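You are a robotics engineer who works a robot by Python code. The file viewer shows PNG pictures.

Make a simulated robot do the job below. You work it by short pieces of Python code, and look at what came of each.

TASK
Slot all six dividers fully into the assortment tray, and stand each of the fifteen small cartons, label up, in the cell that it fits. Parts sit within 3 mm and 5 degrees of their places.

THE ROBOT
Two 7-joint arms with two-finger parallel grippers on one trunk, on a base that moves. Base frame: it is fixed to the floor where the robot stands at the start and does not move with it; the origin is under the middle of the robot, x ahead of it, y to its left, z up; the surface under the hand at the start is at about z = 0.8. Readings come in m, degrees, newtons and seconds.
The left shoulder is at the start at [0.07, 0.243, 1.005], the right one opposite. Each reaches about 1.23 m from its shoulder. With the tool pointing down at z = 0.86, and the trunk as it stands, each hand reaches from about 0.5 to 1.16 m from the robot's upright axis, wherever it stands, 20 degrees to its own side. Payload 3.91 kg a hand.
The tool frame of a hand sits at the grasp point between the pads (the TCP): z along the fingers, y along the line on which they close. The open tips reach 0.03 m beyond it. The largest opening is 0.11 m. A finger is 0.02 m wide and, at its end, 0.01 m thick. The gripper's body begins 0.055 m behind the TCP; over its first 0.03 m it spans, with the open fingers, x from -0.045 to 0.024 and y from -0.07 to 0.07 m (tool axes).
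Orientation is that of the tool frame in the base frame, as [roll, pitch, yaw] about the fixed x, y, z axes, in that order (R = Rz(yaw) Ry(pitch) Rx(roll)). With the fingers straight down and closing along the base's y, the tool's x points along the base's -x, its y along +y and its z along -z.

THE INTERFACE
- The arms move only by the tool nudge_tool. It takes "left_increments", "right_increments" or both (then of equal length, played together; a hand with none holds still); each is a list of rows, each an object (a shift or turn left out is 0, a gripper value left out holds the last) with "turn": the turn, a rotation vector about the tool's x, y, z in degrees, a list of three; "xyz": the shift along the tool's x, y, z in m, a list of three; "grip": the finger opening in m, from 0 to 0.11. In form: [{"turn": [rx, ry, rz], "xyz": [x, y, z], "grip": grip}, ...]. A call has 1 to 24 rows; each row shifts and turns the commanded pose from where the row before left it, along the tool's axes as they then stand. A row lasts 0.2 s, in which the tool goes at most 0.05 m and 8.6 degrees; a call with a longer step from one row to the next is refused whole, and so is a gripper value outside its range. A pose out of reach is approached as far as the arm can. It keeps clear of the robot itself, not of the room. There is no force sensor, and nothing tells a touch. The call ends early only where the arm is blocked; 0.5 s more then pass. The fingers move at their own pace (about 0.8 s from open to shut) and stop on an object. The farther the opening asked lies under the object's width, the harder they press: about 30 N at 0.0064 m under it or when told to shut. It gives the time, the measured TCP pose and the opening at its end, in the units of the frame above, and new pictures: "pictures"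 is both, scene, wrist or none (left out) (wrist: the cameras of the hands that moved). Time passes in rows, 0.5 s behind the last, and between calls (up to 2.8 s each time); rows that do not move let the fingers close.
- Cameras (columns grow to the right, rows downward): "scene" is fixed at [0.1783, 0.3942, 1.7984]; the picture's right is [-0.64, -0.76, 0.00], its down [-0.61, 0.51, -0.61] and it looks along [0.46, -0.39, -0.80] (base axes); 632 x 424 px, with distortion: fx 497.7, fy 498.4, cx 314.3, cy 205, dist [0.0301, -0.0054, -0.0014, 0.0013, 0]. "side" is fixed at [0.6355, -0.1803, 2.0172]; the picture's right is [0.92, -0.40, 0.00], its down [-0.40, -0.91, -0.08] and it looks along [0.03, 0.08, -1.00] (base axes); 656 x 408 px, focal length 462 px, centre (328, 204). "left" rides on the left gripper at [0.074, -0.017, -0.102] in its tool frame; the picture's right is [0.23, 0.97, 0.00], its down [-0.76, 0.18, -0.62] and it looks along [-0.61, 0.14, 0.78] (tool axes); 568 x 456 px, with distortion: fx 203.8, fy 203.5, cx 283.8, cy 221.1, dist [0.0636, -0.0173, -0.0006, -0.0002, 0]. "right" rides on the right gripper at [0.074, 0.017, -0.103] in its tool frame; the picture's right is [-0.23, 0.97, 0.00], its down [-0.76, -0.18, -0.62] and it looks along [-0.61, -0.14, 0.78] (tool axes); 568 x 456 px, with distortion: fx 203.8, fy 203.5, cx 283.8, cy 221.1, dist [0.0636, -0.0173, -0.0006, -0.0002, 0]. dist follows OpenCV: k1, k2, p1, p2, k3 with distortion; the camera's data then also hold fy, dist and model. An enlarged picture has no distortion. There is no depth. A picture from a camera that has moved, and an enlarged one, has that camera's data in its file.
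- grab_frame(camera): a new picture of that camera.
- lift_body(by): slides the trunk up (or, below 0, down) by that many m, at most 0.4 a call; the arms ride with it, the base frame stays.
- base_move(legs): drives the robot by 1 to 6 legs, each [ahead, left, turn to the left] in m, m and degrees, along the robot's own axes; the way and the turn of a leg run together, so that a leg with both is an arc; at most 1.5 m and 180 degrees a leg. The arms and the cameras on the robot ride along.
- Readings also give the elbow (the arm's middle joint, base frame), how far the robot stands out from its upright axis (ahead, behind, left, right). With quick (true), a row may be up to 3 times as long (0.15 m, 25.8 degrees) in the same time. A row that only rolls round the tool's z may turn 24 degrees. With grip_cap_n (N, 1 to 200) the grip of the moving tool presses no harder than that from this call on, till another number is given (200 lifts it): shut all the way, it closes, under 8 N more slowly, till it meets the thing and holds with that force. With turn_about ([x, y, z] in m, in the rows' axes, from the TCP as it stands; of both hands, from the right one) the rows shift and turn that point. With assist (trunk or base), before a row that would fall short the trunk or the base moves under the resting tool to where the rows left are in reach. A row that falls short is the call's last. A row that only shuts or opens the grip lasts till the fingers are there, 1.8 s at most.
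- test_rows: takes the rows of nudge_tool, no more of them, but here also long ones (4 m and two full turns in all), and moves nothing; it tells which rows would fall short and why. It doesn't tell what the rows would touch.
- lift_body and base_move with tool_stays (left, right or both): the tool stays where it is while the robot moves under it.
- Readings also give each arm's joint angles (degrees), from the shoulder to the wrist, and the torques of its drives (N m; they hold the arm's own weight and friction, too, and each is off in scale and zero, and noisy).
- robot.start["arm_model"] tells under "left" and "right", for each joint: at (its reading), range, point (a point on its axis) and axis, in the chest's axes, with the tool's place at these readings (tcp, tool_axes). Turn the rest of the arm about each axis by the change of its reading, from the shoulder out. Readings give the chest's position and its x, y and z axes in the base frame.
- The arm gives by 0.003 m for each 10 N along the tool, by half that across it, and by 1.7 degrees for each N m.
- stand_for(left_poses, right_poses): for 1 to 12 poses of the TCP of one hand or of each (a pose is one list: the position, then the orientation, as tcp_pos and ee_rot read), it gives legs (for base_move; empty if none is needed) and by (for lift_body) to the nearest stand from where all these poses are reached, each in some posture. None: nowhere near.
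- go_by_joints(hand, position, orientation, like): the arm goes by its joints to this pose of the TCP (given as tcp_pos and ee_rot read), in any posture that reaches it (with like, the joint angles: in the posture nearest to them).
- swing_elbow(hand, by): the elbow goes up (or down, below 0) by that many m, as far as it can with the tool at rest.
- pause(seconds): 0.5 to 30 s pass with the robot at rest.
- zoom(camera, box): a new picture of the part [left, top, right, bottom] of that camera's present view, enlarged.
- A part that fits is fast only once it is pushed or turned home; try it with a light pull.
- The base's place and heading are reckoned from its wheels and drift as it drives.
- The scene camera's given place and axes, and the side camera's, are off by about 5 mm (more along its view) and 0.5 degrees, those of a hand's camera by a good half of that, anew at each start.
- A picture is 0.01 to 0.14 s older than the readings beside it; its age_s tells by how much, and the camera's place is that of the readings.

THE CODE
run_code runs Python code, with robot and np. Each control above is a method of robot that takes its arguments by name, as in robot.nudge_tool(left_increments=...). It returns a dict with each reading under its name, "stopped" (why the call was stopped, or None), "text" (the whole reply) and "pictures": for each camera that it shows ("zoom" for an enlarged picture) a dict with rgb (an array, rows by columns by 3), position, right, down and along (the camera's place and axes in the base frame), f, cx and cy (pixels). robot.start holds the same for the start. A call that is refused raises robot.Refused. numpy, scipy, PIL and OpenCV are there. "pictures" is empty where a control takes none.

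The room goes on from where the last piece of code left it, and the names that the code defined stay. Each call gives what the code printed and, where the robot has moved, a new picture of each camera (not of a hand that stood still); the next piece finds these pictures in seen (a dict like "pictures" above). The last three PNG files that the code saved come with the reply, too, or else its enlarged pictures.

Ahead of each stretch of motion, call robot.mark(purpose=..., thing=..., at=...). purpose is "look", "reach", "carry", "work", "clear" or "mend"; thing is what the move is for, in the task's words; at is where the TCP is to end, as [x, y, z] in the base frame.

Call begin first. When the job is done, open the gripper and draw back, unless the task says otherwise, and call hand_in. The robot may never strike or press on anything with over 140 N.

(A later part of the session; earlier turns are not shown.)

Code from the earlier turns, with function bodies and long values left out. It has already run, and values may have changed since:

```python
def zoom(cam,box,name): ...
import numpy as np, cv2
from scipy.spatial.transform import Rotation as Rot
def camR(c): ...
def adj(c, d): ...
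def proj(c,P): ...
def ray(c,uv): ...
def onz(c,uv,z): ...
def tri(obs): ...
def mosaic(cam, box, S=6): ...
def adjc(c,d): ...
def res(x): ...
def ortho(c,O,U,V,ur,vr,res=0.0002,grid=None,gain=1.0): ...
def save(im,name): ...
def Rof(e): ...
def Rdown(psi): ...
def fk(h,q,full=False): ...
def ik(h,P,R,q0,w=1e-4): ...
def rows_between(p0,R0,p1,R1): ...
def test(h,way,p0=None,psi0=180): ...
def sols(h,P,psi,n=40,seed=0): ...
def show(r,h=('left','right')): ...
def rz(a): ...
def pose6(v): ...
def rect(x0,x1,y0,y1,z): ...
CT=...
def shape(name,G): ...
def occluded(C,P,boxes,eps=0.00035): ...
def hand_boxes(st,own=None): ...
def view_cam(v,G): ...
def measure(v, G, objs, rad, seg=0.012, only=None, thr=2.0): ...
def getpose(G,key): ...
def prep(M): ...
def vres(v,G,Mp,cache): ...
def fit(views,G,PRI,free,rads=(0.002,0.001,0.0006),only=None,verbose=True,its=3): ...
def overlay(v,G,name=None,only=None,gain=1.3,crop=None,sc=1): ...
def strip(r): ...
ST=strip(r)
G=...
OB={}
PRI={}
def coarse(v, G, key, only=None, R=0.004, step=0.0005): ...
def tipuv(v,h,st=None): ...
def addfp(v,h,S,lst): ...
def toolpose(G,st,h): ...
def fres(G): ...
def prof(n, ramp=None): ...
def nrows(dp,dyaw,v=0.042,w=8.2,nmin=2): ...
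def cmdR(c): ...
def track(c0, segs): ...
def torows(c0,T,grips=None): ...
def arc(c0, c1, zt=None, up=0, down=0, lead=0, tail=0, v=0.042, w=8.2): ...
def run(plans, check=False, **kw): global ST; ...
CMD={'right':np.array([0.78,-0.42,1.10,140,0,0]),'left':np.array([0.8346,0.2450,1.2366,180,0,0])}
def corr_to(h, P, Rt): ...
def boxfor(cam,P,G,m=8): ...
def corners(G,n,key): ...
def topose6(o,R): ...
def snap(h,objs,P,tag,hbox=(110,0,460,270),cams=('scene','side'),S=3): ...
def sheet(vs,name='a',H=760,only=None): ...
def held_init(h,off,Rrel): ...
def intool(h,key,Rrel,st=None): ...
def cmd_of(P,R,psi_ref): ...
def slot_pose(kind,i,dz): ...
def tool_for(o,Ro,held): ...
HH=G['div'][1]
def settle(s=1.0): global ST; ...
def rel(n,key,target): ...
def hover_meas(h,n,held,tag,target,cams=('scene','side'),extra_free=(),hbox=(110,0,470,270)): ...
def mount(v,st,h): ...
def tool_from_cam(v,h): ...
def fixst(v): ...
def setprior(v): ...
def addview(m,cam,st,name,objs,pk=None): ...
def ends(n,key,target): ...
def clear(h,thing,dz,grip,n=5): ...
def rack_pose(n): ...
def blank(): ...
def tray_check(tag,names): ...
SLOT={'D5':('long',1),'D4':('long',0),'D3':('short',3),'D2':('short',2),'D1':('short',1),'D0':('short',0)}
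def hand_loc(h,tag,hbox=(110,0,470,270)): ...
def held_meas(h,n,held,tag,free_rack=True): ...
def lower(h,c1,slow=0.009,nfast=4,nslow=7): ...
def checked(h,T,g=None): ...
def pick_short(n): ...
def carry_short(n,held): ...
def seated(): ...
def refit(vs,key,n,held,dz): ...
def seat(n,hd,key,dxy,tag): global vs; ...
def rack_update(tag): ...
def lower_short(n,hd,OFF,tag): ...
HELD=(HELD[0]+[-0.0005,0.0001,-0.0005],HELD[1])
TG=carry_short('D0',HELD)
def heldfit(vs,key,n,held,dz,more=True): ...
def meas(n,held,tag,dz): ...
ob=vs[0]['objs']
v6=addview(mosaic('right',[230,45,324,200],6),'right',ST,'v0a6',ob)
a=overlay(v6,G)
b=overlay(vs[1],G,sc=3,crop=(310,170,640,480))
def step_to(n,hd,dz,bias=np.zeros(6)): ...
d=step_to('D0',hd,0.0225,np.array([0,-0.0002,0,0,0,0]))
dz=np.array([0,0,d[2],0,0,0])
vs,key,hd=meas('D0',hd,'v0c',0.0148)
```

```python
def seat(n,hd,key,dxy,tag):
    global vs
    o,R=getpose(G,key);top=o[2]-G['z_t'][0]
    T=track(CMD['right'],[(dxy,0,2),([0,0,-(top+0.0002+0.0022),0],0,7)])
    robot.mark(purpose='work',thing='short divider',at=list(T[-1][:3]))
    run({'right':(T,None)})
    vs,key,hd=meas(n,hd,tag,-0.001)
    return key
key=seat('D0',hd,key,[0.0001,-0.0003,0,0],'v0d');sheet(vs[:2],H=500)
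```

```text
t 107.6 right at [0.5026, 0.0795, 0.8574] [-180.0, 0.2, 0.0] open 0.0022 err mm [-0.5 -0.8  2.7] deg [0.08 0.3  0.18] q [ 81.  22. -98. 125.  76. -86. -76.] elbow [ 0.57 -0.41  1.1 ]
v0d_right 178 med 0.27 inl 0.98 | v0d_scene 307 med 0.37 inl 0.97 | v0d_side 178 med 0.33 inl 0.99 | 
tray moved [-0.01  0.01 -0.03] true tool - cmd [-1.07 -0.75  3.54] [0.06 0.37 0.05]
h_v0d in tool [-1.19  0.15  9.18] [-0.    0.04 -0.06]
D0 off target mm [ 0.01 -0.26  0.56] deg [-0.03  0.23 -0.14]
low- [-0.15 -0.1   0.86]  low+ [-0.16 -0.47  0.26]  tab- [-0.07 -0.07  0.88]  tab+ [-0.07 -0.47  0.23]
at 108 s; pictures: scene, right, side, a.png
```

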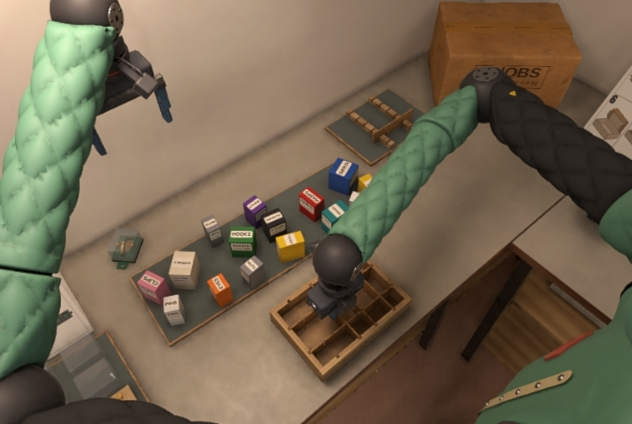

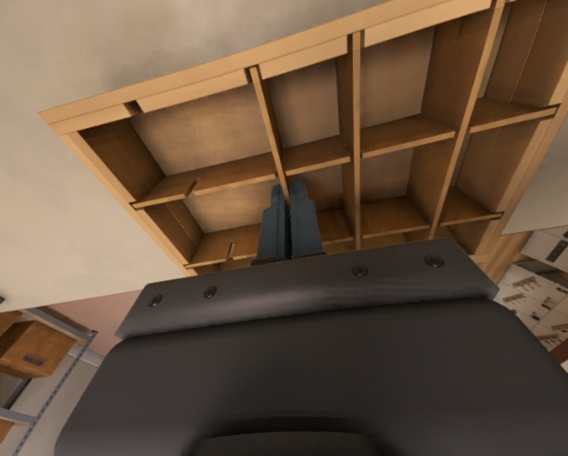

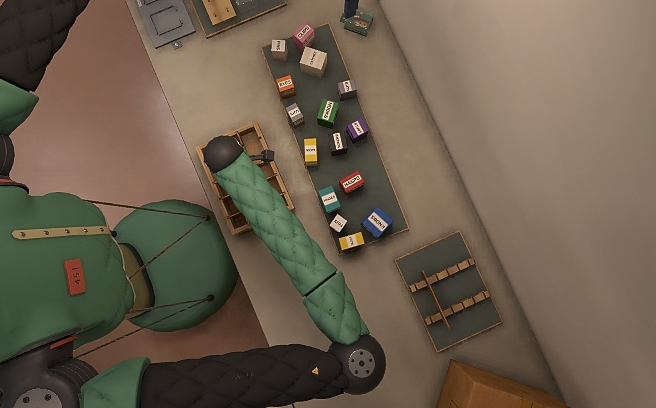

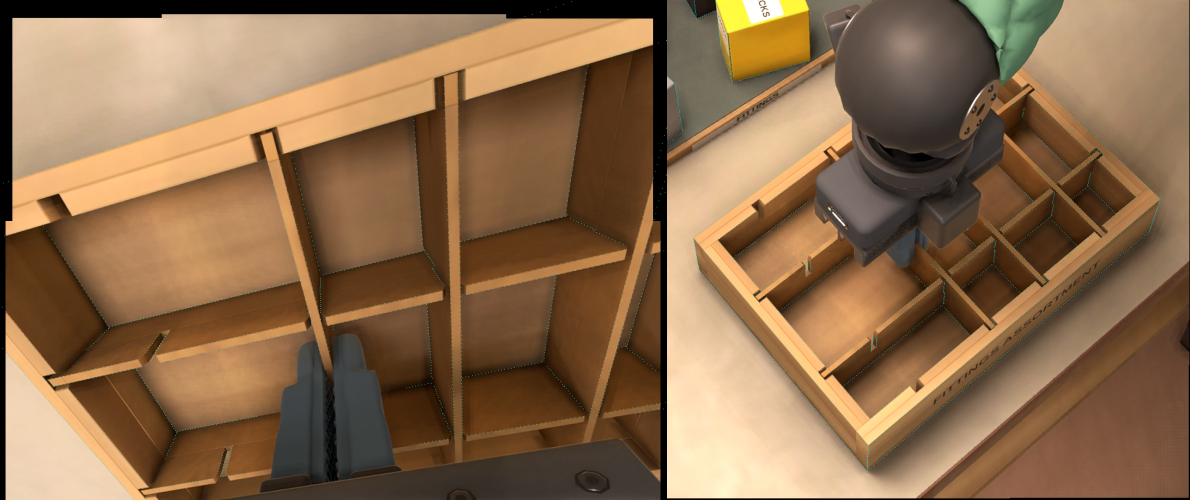

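```python
G['sD0']=G[key].copy();OB['D0']='sD0'
rack_update('r4')
def pick_short(n):
    clear('right','divider',0.045,0.016,n=3)
    o,Rd=getpose(G,OB[n]);yw=np.degrees(G[OB[n]][2]);psi=yw+180*round((270-yw)/180)
    c1=np.r_[o+[-0.0008,0,0.005],psi-0.2,0,0]
    T=arc(CMD['right'],c1,zt=0.945,up=3,down=7,lead=0,tail=4,v=0.046);T=np.vstack([T,T[-1:],T[-1:],T[-1:]])
    robot.mark(purpose='reach',thing='short divider',at=list(c1[:3]))
    checked('right',T,{len(T)-2:0.0})
    return (np.array([0,0.0001,0.005]),np.round(Rdown(psi).T@Rd))
HELD=pick_short('D1');HELD=(HELD[0]+[-0.0007,0.0001,-0.0005],HELD[1]);print(HELD)
assert 0.001<ST['right_opening']<0.004
TG=slot_pose(*SLOT['D1'],HH+0.006);P,R=tool_for(*TG,HELD);c1=cmd_of(P,R,270)+[0.0008,0.0004,-0.0014,0,0,0];print(c1)
T=arc(CMD['right'],c1,zt=0.955,up=6,down=6,lead=3,tail=2,v=0.046)
robot.mark(purpose='carry',thing='short divider',at=list(P-[0,0,0.046]))
checked('right',T)
vs,key,hd=meas('D1',HELD,'v1a',HH+0.006);sheet(vs[:2],H=700)
```

```text
r4_scene 75 med 0.28 inl 1.00 | r4_side 71 med 0.21 inl 1.00 | 
rack moved [-0.08  0.02  0.37]
t 109.0 right at [0.5019, 0.079, 0.9008] [-180.0, 0.3, 0.0] open 0.016 err mm [-1.2 -1.3  1.1] deg [0.08 0.4  0.18] q [ 84.  22. -96. 126.  80. -87. -75.] elbow [ 0.58 -0.41  1.13]
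t 114.6 right at [0.821, -0.4128, 0.8588] [179.9, 0.1, -89.2] open 0.0024 err mm [2.1 1.6 0.7] deg [0.1  0.1  0.35] q [ 82.  57. -92.  93.  85. -80. -54.] elbow [ 0.39 -0.68  1.14]
(array([-0.0007,  0.0002,  0.0045]), array([[-1.,  0.,  0.],
       [ 0.,  1.,  0.],
       [ 0.,  0., -1.]]))
[  0.5008   0.1399   0.898  180.0672  -0.      -0.    ]
t 119.9 right at [0.4991, 0.139, 0.8991] [179.9, -0.4, -179.5] open 0.0024 err mm [-1.7 -0.9  1.1] deg [0.1  0.4  0.43] q [ 81.  16. -93. 122.  80. -90. 106.] elbow [ 0.59 -0.35  1.1 ]
v1a_right 246 med 0.28 inl 0.98 | v1a_scene 297 med 0.37 inl 0.96 | v1a_side 189 med 0.36 inl 0.97 | 
tray moved [ 0.02  0.01 -0.05] true tool - cmd [-1.24 -0.63  1.65] [0.07 0.45 0.35]
h_v1a in tool [-1.17  0.18  4.92] [0.06 0.06 0.01]
D1 off target mm [-0.02 -0.24 -0.18] deg [0.01 0.51 0.34]
low- [-0.37 -0.67  0.48]  low+ [-0.38  0.2  -0.84]  tab- [-0.19 -0.71  0.53]  tab+ [-0.2   0.23 -0.89]
at 120 s; pictures: scene, right, side, a.png
```

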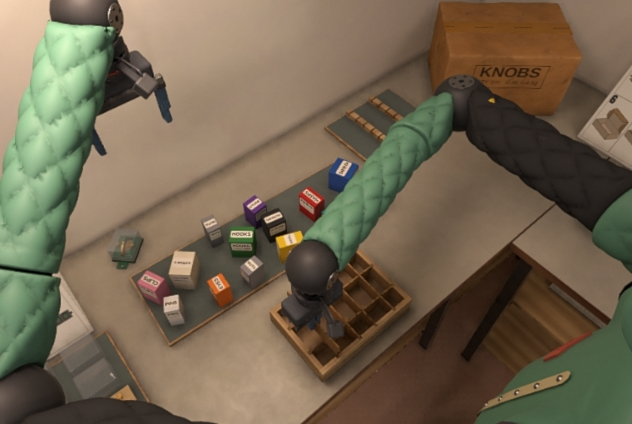

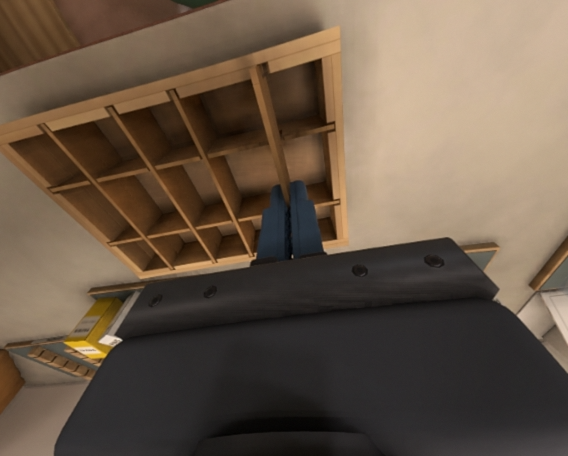

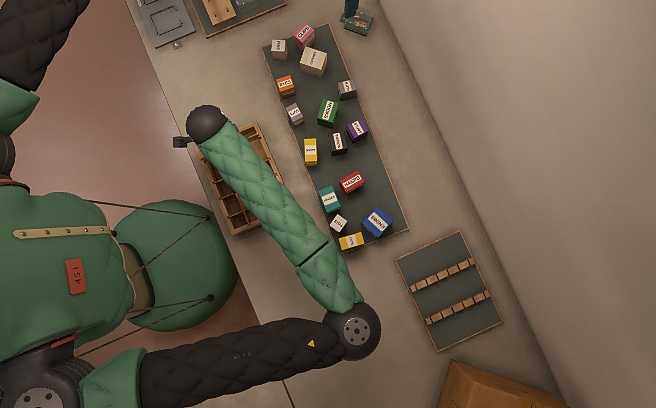

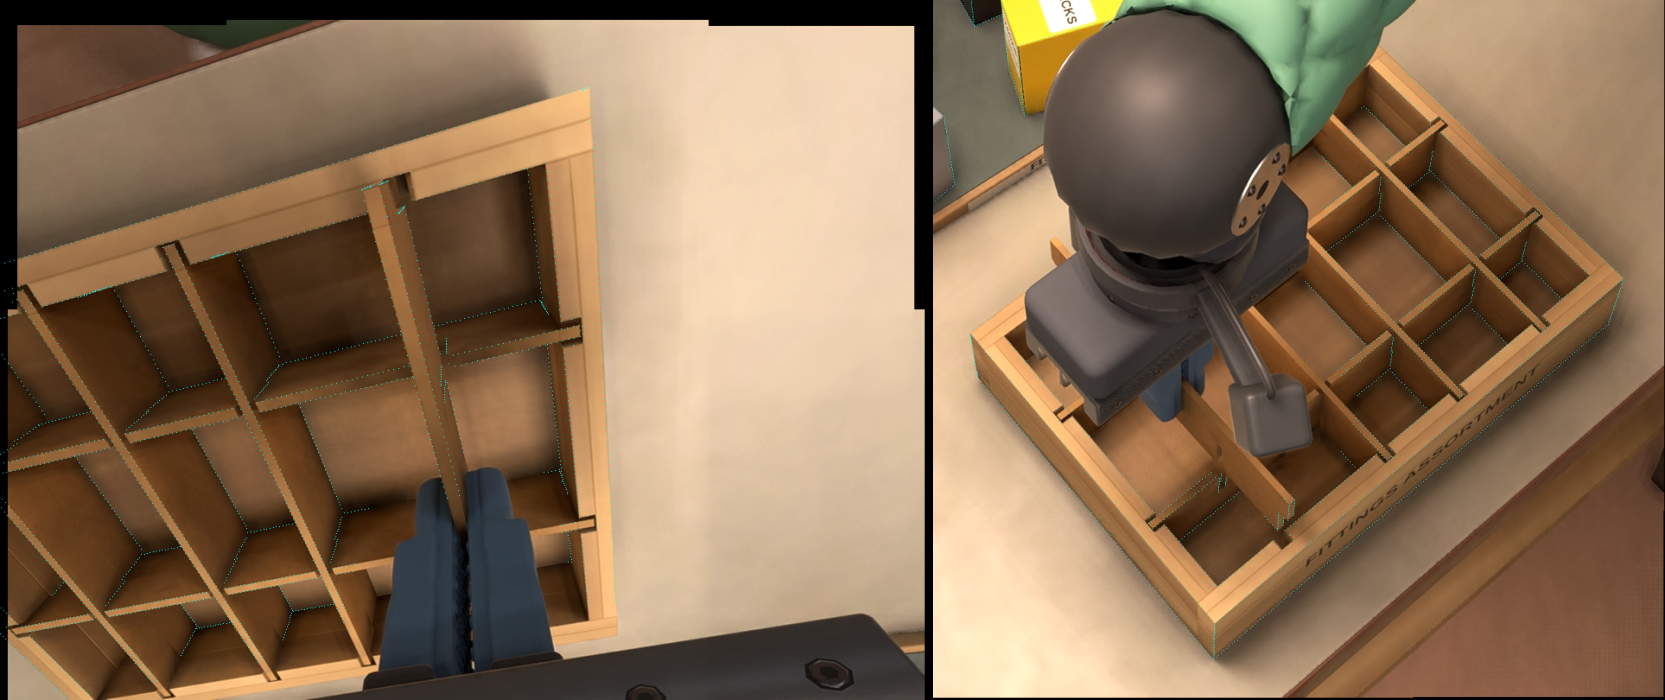

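```python
d=step_to('D1',hd,0.0225,np.array([0.0001,0,0,0,0,0]));print(d);dz=np.array([0,0,d[2],0,0,0])
run({'right':(track(CMD['right'],[(d-dz,0,2),(dz,0,6)]),None)})
vs,key,hd=meas('D1',hd,'v1b',0.0225)
overlay(vs[1],G,'a',sc=2,crop=(250,480,560,760));
```

```text
[ 0.0001  0.0002 -0.0227 -0.3405 -0.0002 -0.009 ]
t 121.4 right at [0.5001, 0.139, 0.8757] [179.9, 0.2, 179.9] open 0.0024 err mm [-0.8 -1.1  0.5] deg [0.11 0.31 0.17] q [ 80.  16. -95. 121.  77. -89. 106.] elbow [ 0.59 -0.35  1.09]
v1b_right 196 med 0.28 inl 0.98 | v1b_scene 285 med 0.36 inl 0.98 | v1b_side 190 med 0.38 inl 0.95 | 
tray moved [-0.   -0.    0.03] true tool - cmd [-1.41 -0.99  1.45] [-0.    0.33  0.15]
h_v1b in tool [-1.25  0.16  5.38] [ 0.06  0.09 -0.06]
D1 off target mm [ 0.02 -0.39 -0.66] deg [-0.07 -0.1  -0.13]
low- [ 0.09 -0.27 -0.78]  low+ [ 0.09 -0.61 -0.53]  tab- [ 0.06 -0.23 -0.79]  tab+ [ 0.06 -0.6  -0.52]
at 121 s; pictures: scene, right, side, a.png
```

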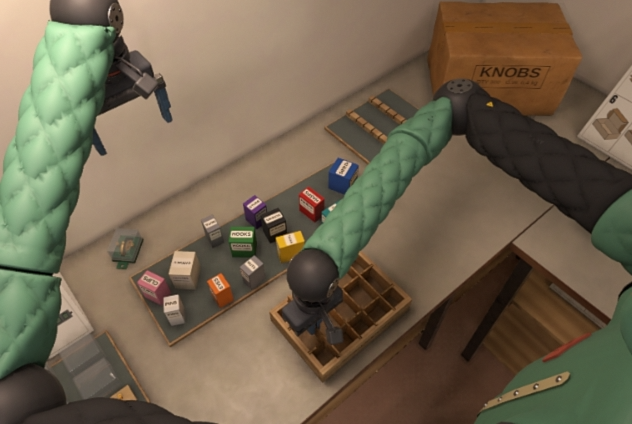

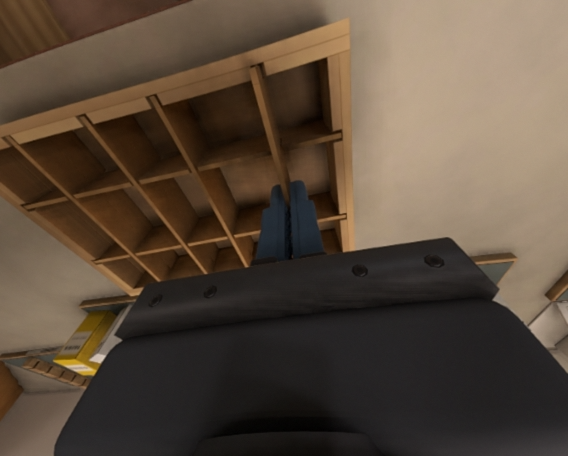

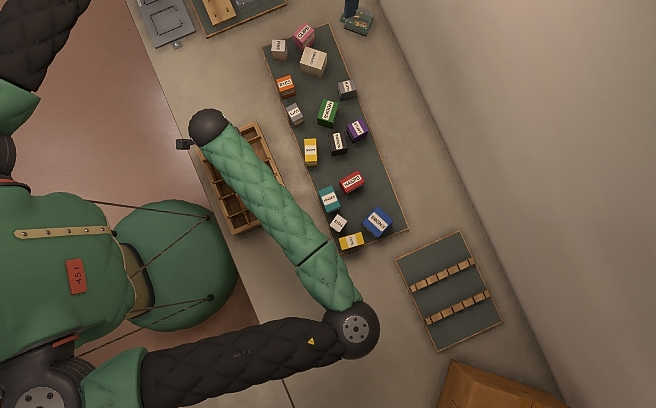

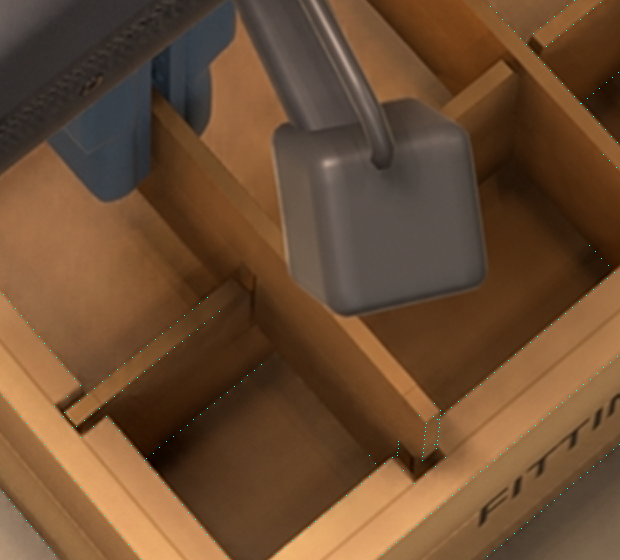

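```python
run({'right':(track(CMD['right'],[([0,0.0002,0,0.1],0,1),([0,0,-0.007],0,7)]),None)})
vs,key,hd=meas('D1',hd,'v1c',0.0148)
o,R=getpose(G,key);tilt=np.degrees(np.arccos(R[2,2]));top=o[2]-G['z_t'][0];print(tilt,top)
if tilt<0.55 and top<0.0163:
    key=seat('D1',hd,key,[0,0,0,0],'v1d')
sheet(vs[:2],H=500)
```

```text
t 122.9 right at [0.5011, 0.1394, 0.8697] [179.9, 0.2, 179.9] open 0.0024 err mm [ 0.2 -0.9  1.5] deg [0.11 0.31 0.07] q [ 80.  16. -95. 121.  77. -88. 106.] elbow [ 0.59 -0.35  1.08]
v1c_right 188 med 0.29 inl 0.98 | v1c_scene 289 med 0.38 inl 0.99 | v1c_side 192 med 0.36 inl 0.96 | 
tray moved [-0.   -0.01 -0.05] true tool - cmd [-0.98 -0.72  2.13] [0.04 0.35 0.08]
h_v1c in tool [-1.27  0.19  5.32] [ 0.07  0.18 -0.03]
D1 off target mm [0.48 0.11 0.78] deg [-0.04  0.02 -0.12]
low- [0.47 0.24 0.8 ]  low+ [ 0.47 -0.08  0.76]  tab- [0.47 0.27 0.81]  tab+ [ 0.47 -0.07  0.76]  
0.047444642122790544 0.015584132714881571
t 124.6 right at [0.5004, 0.1382, 0.8537] [179.8, 0.0, -179.9] open 0.0024 err mm [-0.5 -2.1  3.4] deg [0.21 0.51 0.27] q [ 79.  16. -96. 121.  75. -88. 106.] elbow [ 0.59 -0.35  1.08]
v1d_right 149 med 0.32 inl 0.98 | v1d_scene 284 med 0.33 inl 0.97 | v1d_side 192 med 0.38 inl 0.96 | 
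tray moved [0.   0.01 0.17] true tool - cmd [-0.99 -0.66  4.18] [0.19 0.39 0.15]
h_v1d in tool [-1.52  0.18  5.36] [ 0.05  0.23 -0.09]
D1 off target mm [0.72 0.18 0.61] deg [ 0.14  0.11 -0.01]
low- [0.64 0.28 0.75]  low+ [0.64 0.26 0.46]  tab- [0.68 0.23 0.77]  tab+ [0.68 0.21 0.45]
at 125 s; pictures: scene, right, side, a.png
```

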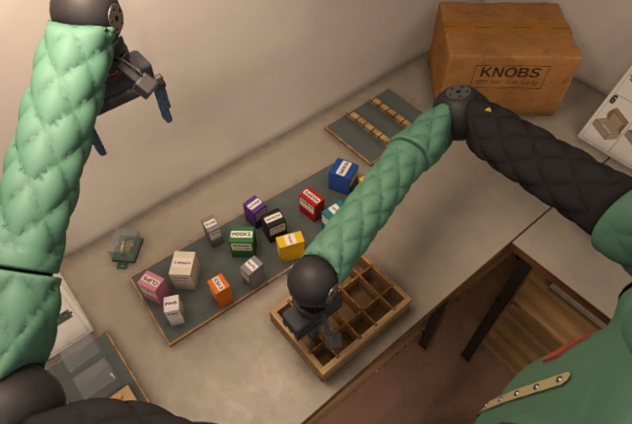

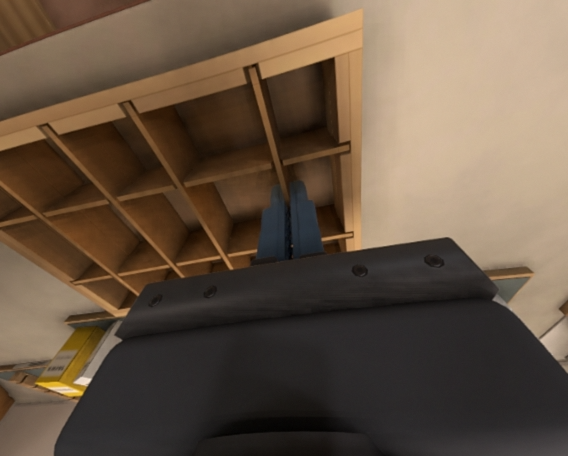

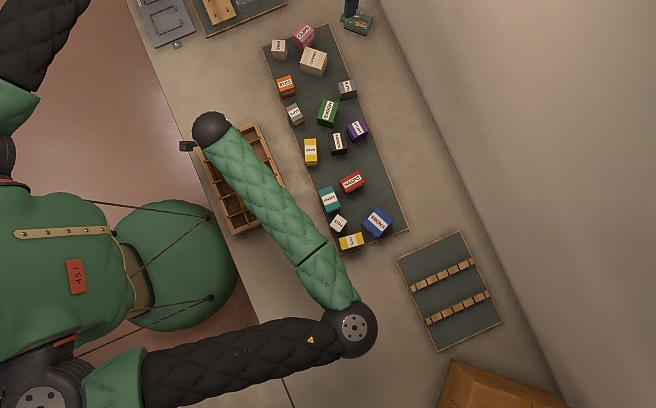

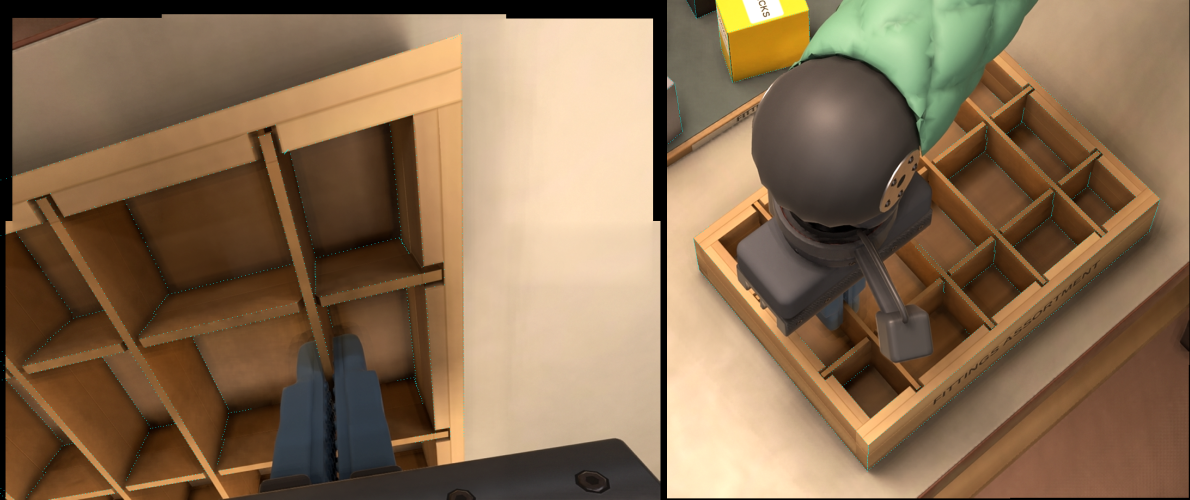

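```python
G['sD1']=G[key].copy();G['sD1'][0]-=0.0003;OB['D1']='sD1'
def poly(c,yaw,x0,x1,y0,y1):
    return np.array([(x0,y0),(x1,y0),(x1,y1),(x0,y1)])@rz(yaw)[:2,:2].T+c
def pdist(A,B):
    def sd(P,Q):
        m=-9
        for i in range(4):
            e=P[(i+1)%4]-P[i];n=np.array([e[1],-e[0]])/np.linalg.norm(e);m=max(m,((Q-P[i])@n).min())
        return m
    return max(sd(A,B),sd(B,A))
def size(n): i,j=CT[n];return G['ca'][i],G['cb'][j]
def cpoly(n):
    a,b=size(n);v=G['c:'+n];return poly(v[:2],v[2],-a/2,a/2,-b/2,b/2)
def fingers(n,ax,gap=0.006):
    a,b=size(n);v=G['c:'+n];w=(a if ax=='a' else b)/2;yw=v[2]+(0 if ax=='a' else np.pi/2)
    return [poly(v[:2],yw,w+gap,w+gap+.011,-.011,.011),poly(v[:2],yw,-w-gap-.011,-w-gap,-.011,.011)]
BLK={}
for n in CT:
    s='%-8s %s yaw %4.0f size %s'%(n,G['c:'+n][:2].round(3),np.degrees(G['c:'+n][2]),(np.array(size(n))*1000).round(1))
    for ax in 'ab':
        d={m:min(pdist(f,cpoly(m)) for f in fingers(n,ax)) for m in CT if m!=n}
        BLK[n,ax]=[m for m in d if d[m]<0.004]
        s+='  %s:%s'%(ax,{m:round(x*1000) for m,x in d.items() if x<0.008})
    print(s)
blank()
```

```text
PINS_L   [0.715 0.334] yaw  -27 size [33.4 29.5]  a:{}  b:{}
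PINS_R   [ 0.673 -0.143] yaw   31 size [33.4 29.5]  a:{}  b:{'TACKS_R': 5, 'HINGES': 3}
TACKS_L  [0.683 0.053] yaw   69 size [57.5 29.5]  a:{}  b:{}
TACKS_R  [ 0.685 -0.196] yaw   -8 size [57.5 29.5]  a:{'KNOBS': 5}  b:{'PINS_R': 5}
NUTS_N   [0.683 0.157] yaw  -85 size [41.5 29.5]  a:{}  b:{}
NUTS_F   [0.833 0.165] yaw   -8 size [41.5 29.5]  a:{}  b:{}
HASPS    [ 0.746 -0.061] yaw  -84 size [33.4 53.5]  a:{}  b:{'HINGES': 5}
KNOBS    [ 0.763 -0.179] yaw   24 size [57.5 53.5]  a:{'TACKS_R': 2}  b:{}
HOOKS    [0.763 0.128] yaw  -41 size [41.5 53.5]  a:{}  b:{}
EYES     [0.692 0.236] yaw   85 size [33.4 37.5]  a:{}  b:{}
HINGES   [ 0.677 -0.078] yaw   89 size [57.5 37.5]  a:{'PINS_R': -2}  b:{'HASPS': 7}
STUDS    [0.814 0.056] yaw    5 size [41.5 37.5]  a:{'SCREWS': -4}  b:{}
CLIPS    [0.788 0.341] yaw  -66 size [33.4 45.5]  a:{}  b:{}
CATCHES  [0.784 0.268] yaw  -42 size [57.5 45.5]  a:{}  b:{}
SCREWS   [0.754 0.046] yaw  -12 size [41.5 45.5]  a:{'STUDS': 0}  b:{}
at 125 s; pictures: a.png
```

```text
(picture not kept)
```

```python
lib=r'''
def cell_pose(r,c,dz):
    # top centre of a carton in cell r,c whose bottom is dz above the rim
    o,R=getpose(G,OB['tray']);w,l=G['tray'][2]/2,G['tray'][3]/2;t=G['div'][0]/2
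    xe=[-w-t]+list(G['sx'])+[w+t];ye=[-l-t]+list(G['sy'])+[l+t]
    return o+R@[(xe[r]+xe[r+1])/2,(ye[c]+ye[c+1])/2,dz+G['ch'][0]],R
def width(n,ax): return size(n)[0 if ax=='a' else 1]
def grasp_cmd(h,n,ax,psi_ref,depth):
    v=G['c:'+n];psi=np.degrees(v[2])+(90 if ax=='a' else 0);psi+=180*round((psi_ref-psi)/180)
    c=np.r_[v[:2],G['z_c'][0]+0.030-depth,psi,0,0]
    return c,(np.array([0,YH[h],0.030-depth]),np.round(Rdown(psi).T@rz(v[2])))
def reach_plan(h,n,ax,psi_ref,depth=0.017,zt=0.937):
    c,held=grasp_cmd(h,n,ax,psi_ref,depth);c=c-PICKERR[h];w=width(n,ax)
    c0=CMD[h];hi=c0[2]>zt+0.02
    if hi:
        d=c-c0;d1=d.copy();d1[2]=zt-c0[2];m=nrows(d1[:3],d1[3],0.042,8.2,4)
        T=track(c0,[(d1,0,m),([0,0,c[2]-zt],m-2,5)])
    else: T=arc(c0,c,zt=zt,up=2,down=5,lead=0,tail=3)
    T=np.vstack([T,T[-1:],T[-1:]])
    return T,{0:min(0.11,w+0.012),len(T)-1:w-0.0045},held
def nice(n): return n.split('_')[0]+' carton'
def reach(h,n,ax,psi_ref,depth=0.017,other=None):
    T,g,held=reach_plan(h,n,ax,psi_ref,depth);plans={h:(T,g)}
    if other: plans.update(other)
    N=max(len(p[0]) for p in plans.values());assert N<=24,N
    t=robot.test_rows(**{k+'_increments':torows(CMD[k],np.vstack([p[0]]+[p[0][-1:]]*(N-len(p[0]))),p[1]) for k,p in plans.items()})['text'];assert 'every row' in t,t
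    robot.mark(purpose='reach',thing=nice(n),at=[float(x) for x in T[-1][:3]])
    run(plans);w=width(n,ax);print(n,'width',round(w,4),'opening',ST[h+'_opening'])
    assert w-0.0042<ST[h+'_opening']<w+0.001,'grip odd'
    return held
def place_target(n,rc,held,psi,dz):
    o,R=cell_pose(*rc,dz)
    best=min((R,R@rz(np.pi)),key=lambda Q:abs((cmd_of(*tool_for(o,Q,held),psi)[3]-psi)))
    return o,best
def carry(h,n,rc,held,psi,dz=0.006):
    TG=place_target(n,rc,held,psi,dz);P,R=tool_for(*TG,held);c1=cmd_of(P,R,psi)-PLACEERR[h]
    T=arc(CMD[h],c1,zt=CMD[h][2]+0.080,up=5,down=4,lead=3,tail=3)
    robot.mark(purpose='carry',thing=nice(n),at=[float(x) for x in P-[0,0,dz+0.04]])
    checked(h,T)
def cmeas(h,n,rc,held,tag,dz,cams=('scene',)):
    key='h_'+tag;G[key]=held_init(h,*held);ob=dict(OB);ob[n]=key;R0=np.round(held[1])
    vs=snap(h,ob,np.vstack([corners(G,n,key),corners(G,'tray',OB['tray'])]),tag,hbox=(95,0,473,270),cams=cams)
    pk=vs[0]['pk'];oth=[k for k in ob if k!=n];st=vs[0]['st']
    coarse(vs[0],G,pk,R=0.0015,only=oth);G[key]=held_init(h,*held)
    fit(vs[:1],G,PRI,[pk],rads=(0.001,0.0006),only=oth,verbose=False);G[key]=held_init(h,*held)
    def ex(g):
        p,R=toolpose(g,st,h);o,Rd=getpose(g,key)
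        return np.r_[(R.T@(o-p)-held[0])/[.0015,.0003,.001],Rot.from_matrix(R.T@Rd@R0.T).as_rotvec()/np.radians([.4,.7,.3])]
    old=G[OB['tray']].copy();PRI[OB['tray']]=(old.copy(),np.array([.0003,.0003,.002]))
    SD=fit(vs,G,PRI,[key,pk,OB['tray']],rads=(0.002,0.0012,0.0008,0.0007),extra=ex)
    p,R=toolpose(G,st,h);print('tray moved',((G[OB['tray']]-old)*1000).round(2),'view',(G[pk]*1000).round(1),'true tool - cmd',((p-CMD[h][:3])*1000).round(2),np.degrees(Rot.from_matrix(R@cmdR(CMD[h]).T).as_rotvec()).round(2))
    hd=intool(h,key,R0);TG=place_target(n,rc,hd,CMD[h][3],dz);o,Rd=getpose(G,key);Rt=getpose(G,OB['tray'])[1];b=np.array([0,0,-G['ch'][0]])
    e=Rt.T@(o+Rd@b-TG[0]-TG[1]@b);er=np.degrees(Rot.from_matrix(Rd@TG[1].T).as_rotvec())
    print(n,'bottom off mm',(e*1000).round(2),'deg',er.round(2),'sd',(SD[key][:3]*1000).round(2))
    return vs,key,hd,e,er
def setdown_plan(h,n,rc,hd,dz=-0.0405):
    # half way between the measured error of the arm and its usual one while going down
    P,R=tool_for(*place_target(n,rc,hd,CMD[h][3],dz),hd)
    c1=0.6*corr_to(h,P,R)+0.4*(cmd_of(P,R,CMD[h][3])-PLACEERR[h])
    d=c1-CMD[h];z=np.array([0,0,d[2],0,0,0]);m=8 if dz<-0.035 else 7
    return track(CMD[h],[(d-z,0,2),(z,0,m)])
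def setdown(h,n,rc,hd,dz=-0.0405):
    T=setdown_plan(h,n,rc,hd,dz);run({h:(T,None)})
    e=np.array(ST[h+'_tcp_pos'])-CMD[h][:3]
    return e[2]
def release(h,n,rc,ax,hd):
    o,R=place_target(n,rc,hd,CMD[h][3],-0.04);G['k:'+n]=topose6(o,R);OB[n]='k:'+n;CELL[n]=rc
    clear(h,nice(n),0.04,width(n,ax)+0.009,n=3)
def placed_check(tag,names=None,cams=('scene','side')):
    names=names or list(CELL)
    P=corners(G,'tray',OB['tray']);vt=snap(None,OB,np.vstack([P,P+[0,0,0.026]]),tag,cams=cams);old=G[OB['tray']].copy();PRI.pop(OB['tray'],None)
    for n in names: PRI[OB[n]]=(G[OB[n]].copy(),np.array([.0015,.0015,.001,.01,.01,.02]))
    fit(vt,G,PRI,[OB['tray']]+[OB[n] for n in names],rads=(0.002,0.0012,0.0008,0.0007))
    print('tray',(G[OB['tray']]*1000).round(2),'moved',((G[OB['tray']]-old)*1000).round(2))
    for n in names:
        o,R=getpose(G,OB[n]);ot,Rt=cell_pose(*CELL[n],-0.04)
        if R[:,0]@Rt[:,0]<0: Rt=Rt@rz(np.pi)
        rel(n,OB[n],(ot,Rt))
    return vt
'''
open('lib3.py','w').write(lib);exec(lib)
CELL={};YH={'right':0.00018,'left':0.0}
PICKERR={'right':np.array([0.0004,0,0.0005,0.2,0,0]),'left':np.zeros(6)}
PLACEERR={'right':np.array([-0.0008,-0.0004,0.0013,0.15,0,0.003]),'left':np.zeros(6)}
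for r in range(3): print([ (cell_pose(r,c,-0.04)[0][:2]).round(4).tolist() for c in range(5)])
clear('right','short divider',0.07,0.02,n=4)
HELD=reach('right','STUDS','b',180)
vt=tray_check('t3',['D0','D1','D2','D3','D4','D5']);overlay(vt[0],G,'a',only=[]);
```

```text
[[0.4449, -0.0345], [0.4448, 0.0095], [0.4447, 0.0576], [0.4447, 0.1096], [0.4446, 0.1577]]
[[0.4969, -0.0345], [0.4969, 0.0096], [0.4968, 0.0576], [0.4967, 0.1097], [0.4967, 0.1578]]
[[0.553, -0.0344], [0.5529, 0.0097], [0.5529, 0.0577], [0.5528, 0.1097], [0.5527, 0.1578]]
t 126.3 right at [0.5015, 0.1385, 0.9208] [-179.8, 0.4, 180.0] open 0.0204 err mm [ 0.6 -1.8  0.5] deg [-0.19  0.11  0.17] q [ 82.  16. -92. 122.  80. -91. 107.] elbow [ 0.59 -0.35  1.12]
t 129.8 right at [0.8128, 0.0558, 0.8901] [179.8, 0.1, -174.7] open 0.0374 err mm [-0.6 -0.4  0.4] deg [ 0.21 -0.08  0.19] q [ 82.  20. -90.  89.  82. -87.  64.] elbow [ 0.58 -0.4   1.12]
STUDS width 0.0375 opening 0.0374
t3_scene 511 med 0.30 inl 0.98 | t3_side 505 med 0.27 inl 0.98 | 
tray [500.8   61.69   1.08] moved [-0.02  0.01 -0.19]
D0 off target mm [-0.04 -0.23  0.97] deg [-0.09  0.05 -0.2 ]
D1 off target mm [0.6  0.25 0.97] deg [-0.05 -0.05 -0.11]
D2 off target mm [ 0.31 -0.32  0.84] deg [-0.2   0.03 -0.01]
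D3 off target mm [-0.66  0.06  1.03] deg [ 0.25 -0.04 -0.25]
D4 off target mm [0.08 0.06 0.86] deg [ 0.    0.06 -0.05]
D5 off target mm [0.08 0.14 0.77] deg [-0.04  0.12 -0.02]
at 130 s; pictures: scene, right, side, a.png
```

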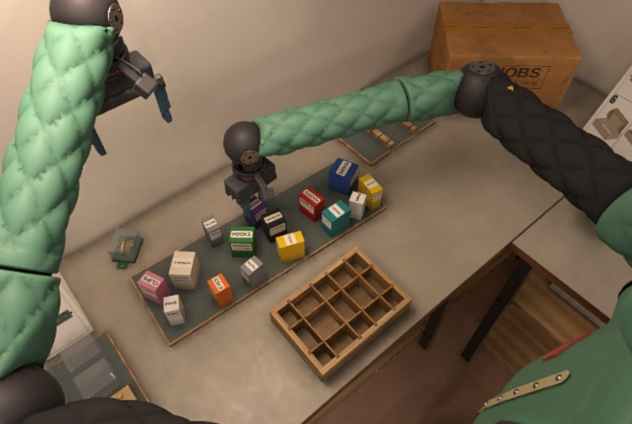

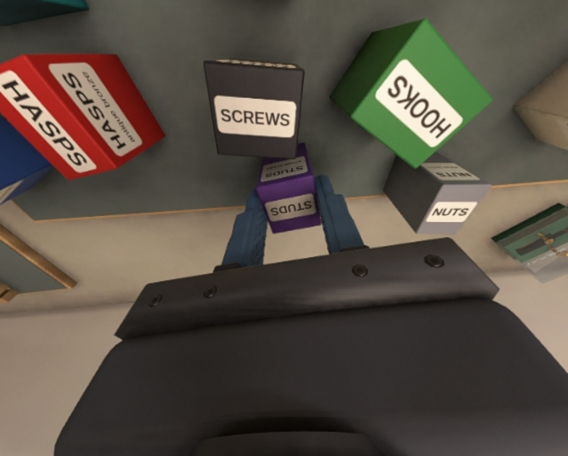

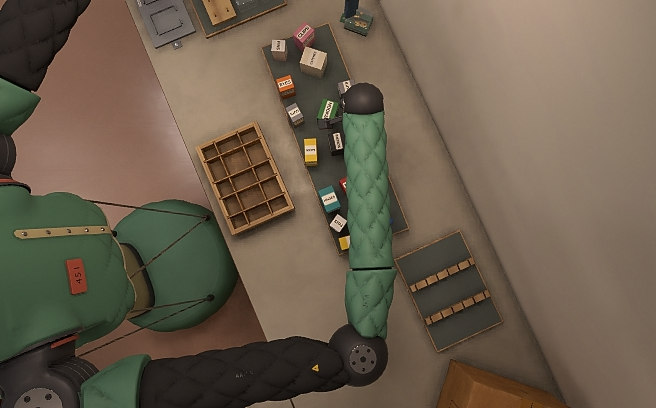

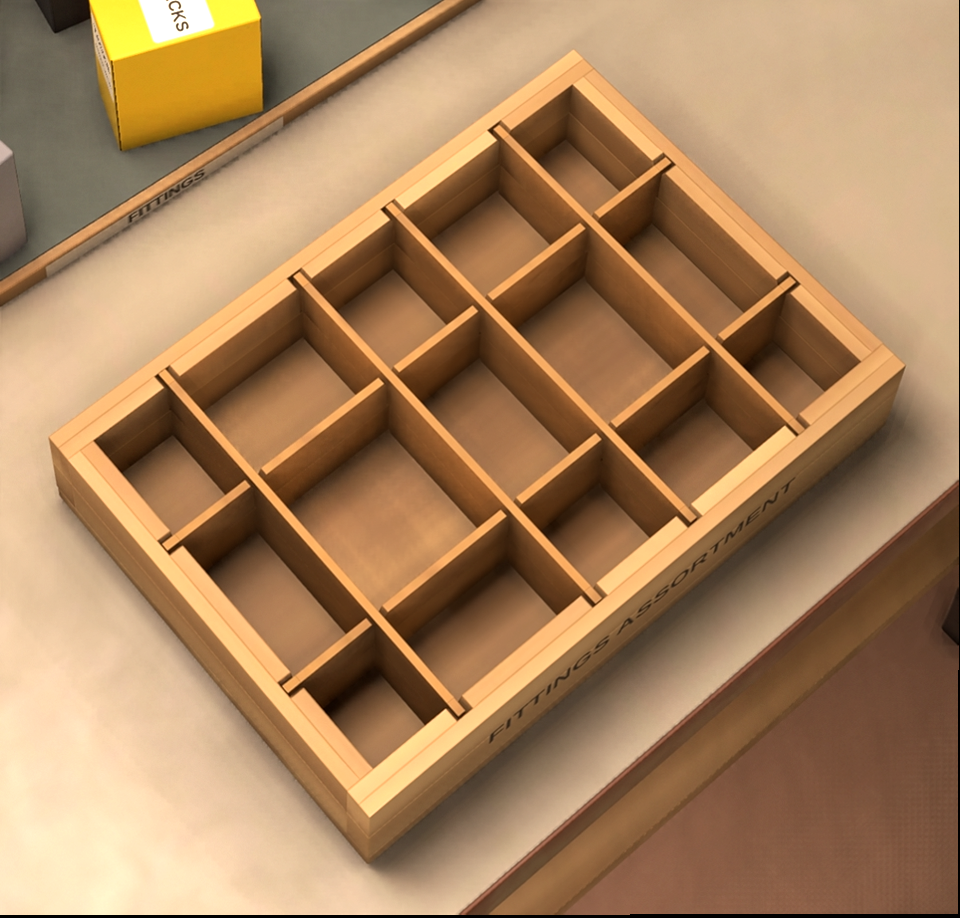

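```python
carry('right','STUDS',(2,2),HELD,180)
vs,key,hd,e,er=cmeas('right','STUDS',(2,2),HELD,'STUDS',0.006);sheet(vs,H=700)
```

```text
t 133.2 right at [0.5533, 0.0576, 0.9326] [179.9, 0.1, -179.9] open 0.0374 err mm [-0.4 -0.3  0.4] deg [0.1  0.07 0.19] q [ 84.  26. -90. 124.  83. -91.  98.] elbow [ 0.57 -0.44  1.13]
STUDS_right 348 med 0.43 inl 0.93 | STUDS_scene 430 med 0.32 inl 0.97 | 
tray moved [ 0.05 -0.04 -0.14] view [1.5 1.7 1.6 0.7 0.4 0.6] true tool - cmd [-1.82 -0.5   0.37] [0.11 0.1  0.19]
h_STUDS in tool [ 1.33  0.11 13.36] [ 0.02 -2.46 -0.01]
STUDS bottom off mm [ 0.49  0.01 -1.24] deg [ 0.09 -2.53  0.06] sd [0.25 0.17 0.51]
at 133 s; pictures: scene, right, side, a.png
```

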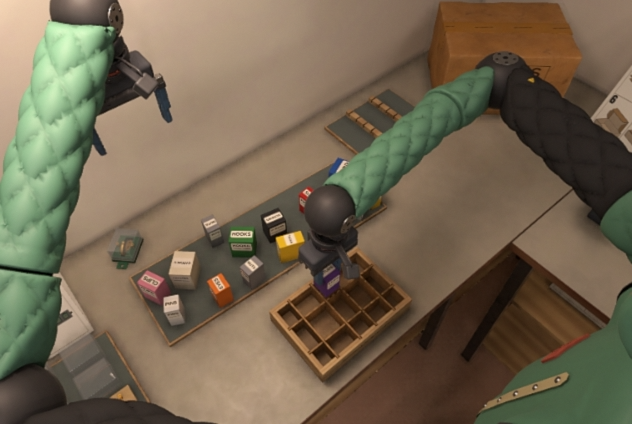

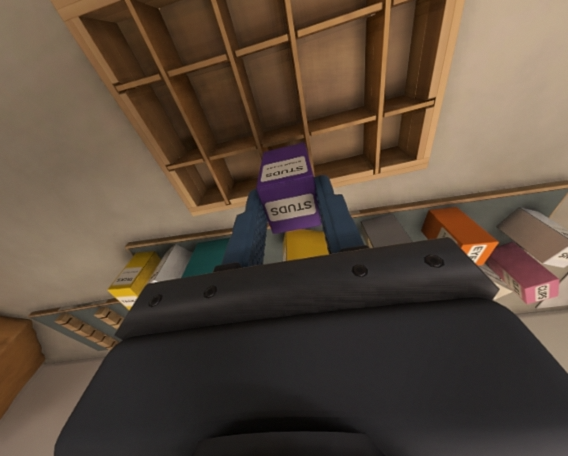

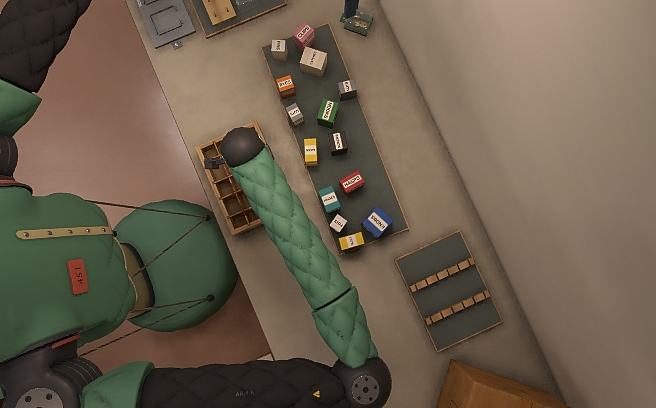

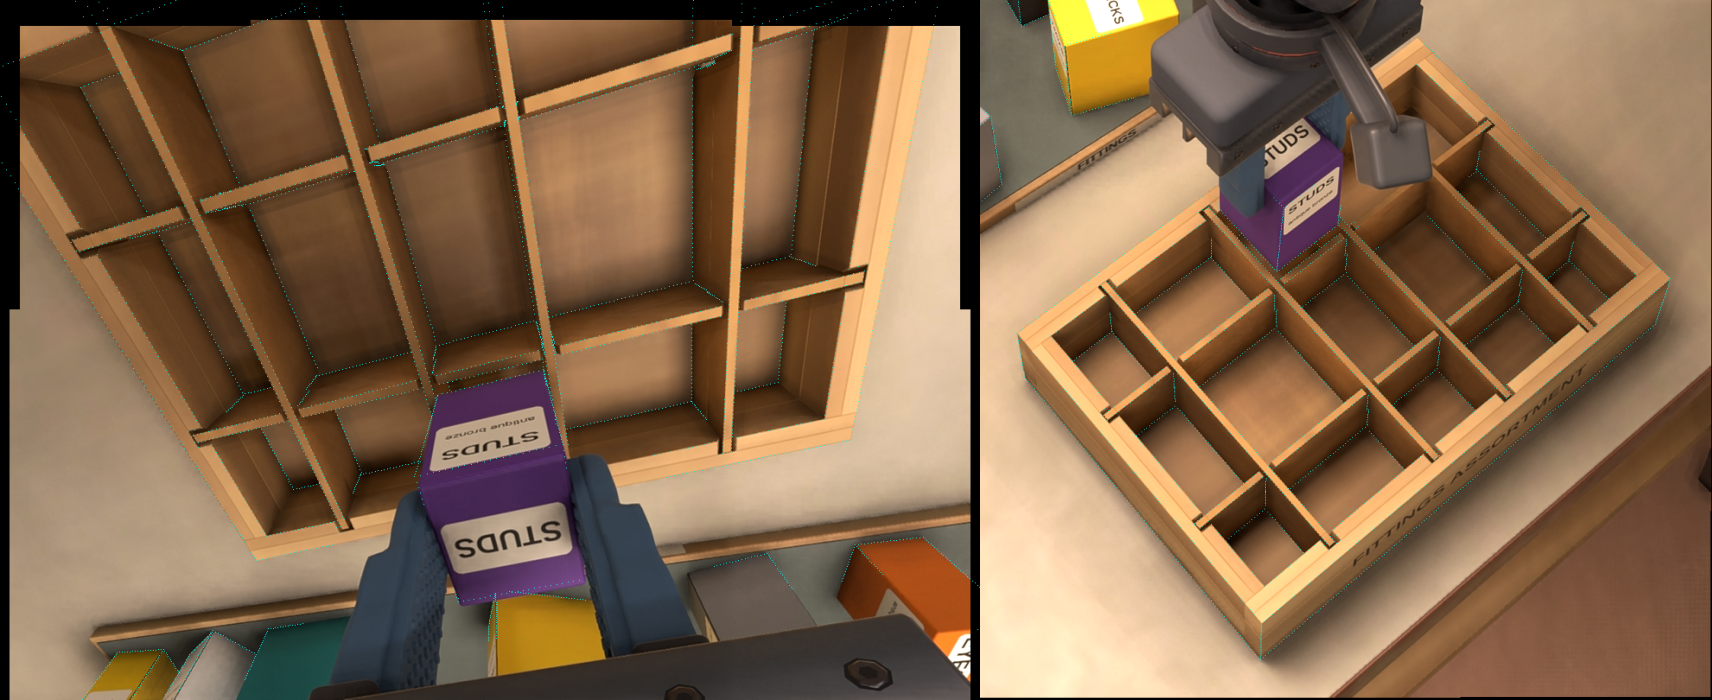

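```python
def cview(vs,key,n,name='a',S=3):
    ims=[]
    for v in vs:
        uv=proj(view_cam(v,G),corners(G,n,key));x0,y0=np.maximum(0,uv.min(0)-25).astype(int);x1,y1=(uv.max(0)+25).astype(int)
        im=np.clip(v['rgb'][y0:y1,x0:x1]*1.6,0,255).astype(np.uint8);s=700/im.shape[0];im=cv2.resize(im,None,fx=s,fy=s,interpolation=cv2.INTER_CUBIC)
        for q in (uv-[x0,y0]+.5)*s-.5: cv2.circle(im,(int(round(q[0])),int(round(q[1]))),2,(0,255,255),-1)
        ims.append(im[:699])
    save(np.hstack(ims),name)
cview(vs,key,'STUDS')
```

```text
at 133 s; pictures: a.png
```

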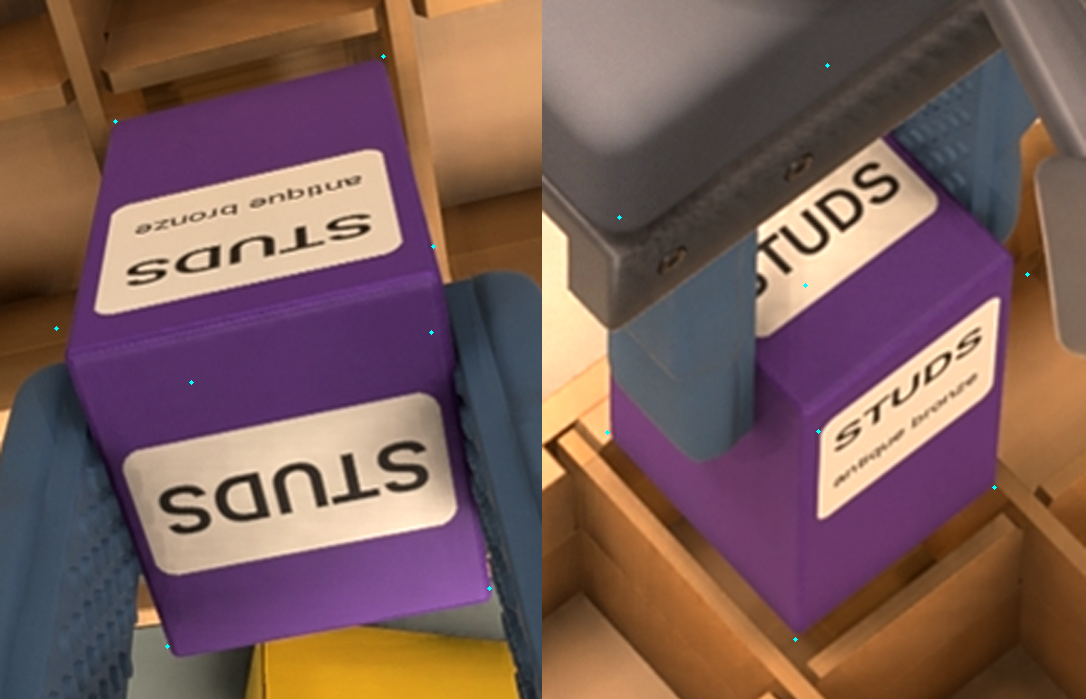

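```python
lib=r'''
def outline(v,n,key,ob):
    c=view_cam(v,G);o,R=getpose(G,key);E=shape(n,G)[0];a,b=size(n);h=G['ch'][0];cl=R.T@(c['position']-o);P=[];T=[]
    cen=np.array([0,0,-h/2]);half=np.array([a,b,h])/2
    for p0,p1 in E:
        ax=np.abs(p1-p0).argmax();m=(p0+p1)/2-cen
        vis=[np.sign(m[k])*(cl[k]-cen[k])>half[k] for k in range(3) if k!=ax]
        if sum(vis)==1:
            P+=list(p0+np.linspace(.08,.92,14)[:,None]*(p1-p0));T+=[(p1-p0)/np.linalg.norm(p1-p0)]*14
    P=np.array(P)@R.T+o;T=np.array(T)@R.T
    boxes=[getpose(G,ob[k])+(shape(k,G)[1],) for k in ob if k!=n]+hand_boxes(v['st'],v['cam'])
    k=~occluded(c['position'],P,boxes);P=P[k];T=T[k]
    if not len(P): return None
    g=cv2.GaussianBlur(np.log(v['rgb'].astype(np.float32)+25)*100,(0,0),1.5)
    uv=proj(c,P);d=proj(c,P+T*1e-4)-uv;nr=np.c_[-d[:,1],d[:,0]]/np.linalg.norm(d,axis=1)[:,None]
    return c,P,nr,cv2.Sobel(g,cv2.CV_32F,1,0)/8,cv2.Sobel(g,cv2.CV_32F,0,1)/8
def csearch(vs,key,n,axes,rngs):
    O=[x for x in (outline(v,n,key,v['objs']) for v in vs) if x is not None];res=[]
    import itertools
    for q in itertools.product(*rngs):
        d=np.array(q)@axes;s=0
        for c,P,nr,gx,gy in O:
            u=proj(c,P+d).astype(np.float32)
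            a=cv2.remap(gx,u[None,:,0],u[None,:,1],cv2.INTER_LINEAR)[0];b=cv2.remap(gy,u[None,:,0],u[None,:,1],cv2.INTER_LINEAR)[0]
            s+=np.sqrt(np.linalg.norm(a*nr[:,:1]+b*nr[:,1:],axis=1)).sum()
        res.append((s,q,d))
    s,q,d=max(res,key=lambda r:r[0]);G[key]=G[key].copy();G[key][:3]+=d;return np.array(q)
def cfit(vs,key,h,n,rc,held,dz):
    ob=vs[0]['objs'];R0=np.round(held[1]);pk=vs[0]['pk'];oth=[k for k in ob if k!=n];st=vs[0]['st']
    G[key]=held_init(h,held[0],R0)
    fit(vs[:1],G,PRI,[pk],rads=(0.001,0.0006),only=oth,verbose=False);G[key]=held_init(h,held[0],R0)
    p,R=toolpose(G,st,h)
    q=csearch(vs,key,n,R.T,[np.arange(-.004,.0041,.0004),np.arange(-.0008,.0009,.0004),np.arange(-.003,.0041,.0005)]);h0=held[0]+q;print('search',(q*1000).round(1))
    def ex(g):
        p,R=toolpose(g,st,h);o,Rd=getpose(g,key)
        return np.r_[(R.T@(o-p)-h0)/[.0005,.0003,.0005],Rot.from_matrix(R.T@Rd@R0.T).as_rotvec()/np.radians([.25,.3,.2])]
    old=G[OB['tray']].copy();PRI[OB['tray']]=(old.copy(),np.array([.0003,.0003,.002]))
    SD=fit(vs,G,PRI,[key,pk,OB['tray']],rads=(0.0008,0.0007),extra=ex)
    p,R=toolpose(G,st,h);print('tray moved',((G[OB['tray']]-old)*1000).round(2),'view',(G[pk]*1000).round(1),'true tool - cmd',((p-CMD[h][:3])*1000).round(2),np.degrees(Rot.from_matrix(R@cmdR(CMD[h]).T).as_rotvec()).round(2))
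    hd=intool(h,key,R0);TG=place_target(n,rc,hd,CMD[h][3],dz);o,Rd=getpose(G,key);Rt=getpose(G,OB['tray'])[1];b=np.array([0,0,-G['ch'][0]])
    e=Rt.T@(o+Rd@b-TG[0]-TG[1]@b);er=np.degrees(Rot.from_matrix(Rd@TG[1].T).as_rotvec())
    print(n,'bottom off mm',(e*1000).round(2),'deg',er.round(2))
    return vs,key,hd,e,er
def cmeas(h,n,rc,held,tag,dz,cams=('scene',)):
    key='h_'+tag;G[key]=held_init(h,*held);ob=dict(OB);ob[n]=key
    vs=snap(h,ob,np.vstack([corners(G,n,key),corners(G,'tray',OB['tray'])]),tag,hbox=(95,0,473,270),cams=cams)
    coarse(vs[0],G,vs[0]['pk'],R=0.0015,only=[k for k in ob if k!=n])
    return cfit(vs,key,h,n,rc,held,dz)
'''
open('lib3.py','a').write(lib);exec(lib)
vs,key,hd,e,er=cfit(vs,key,'right','STUDS',(2,2),HELD,0.006);cview(vs,key,'STUDS')
```

```text
search [-1.2  0.   0. ]
STUDS_right 353 med 0.43 inl 0.93 | STUDS_scene 431 med 0.32 inl 0.97 | 
tray moved [ 0.    0.   -0.03] view [1.4 1.7 1.6 0.7 0.4 0.6] true tool - cmd [-1.82 -0.49  0.36] [0.11 0.1  0.19]
h_STUDS in tool [-1.09  0.25 12.94] [ 0.12 -0.01  0.01]
STUDS bottom off mm [ 0.12  0.05 -0.88] deg [-0.01 -0.08  0.04]
at 133 s; pictures: a.png
```

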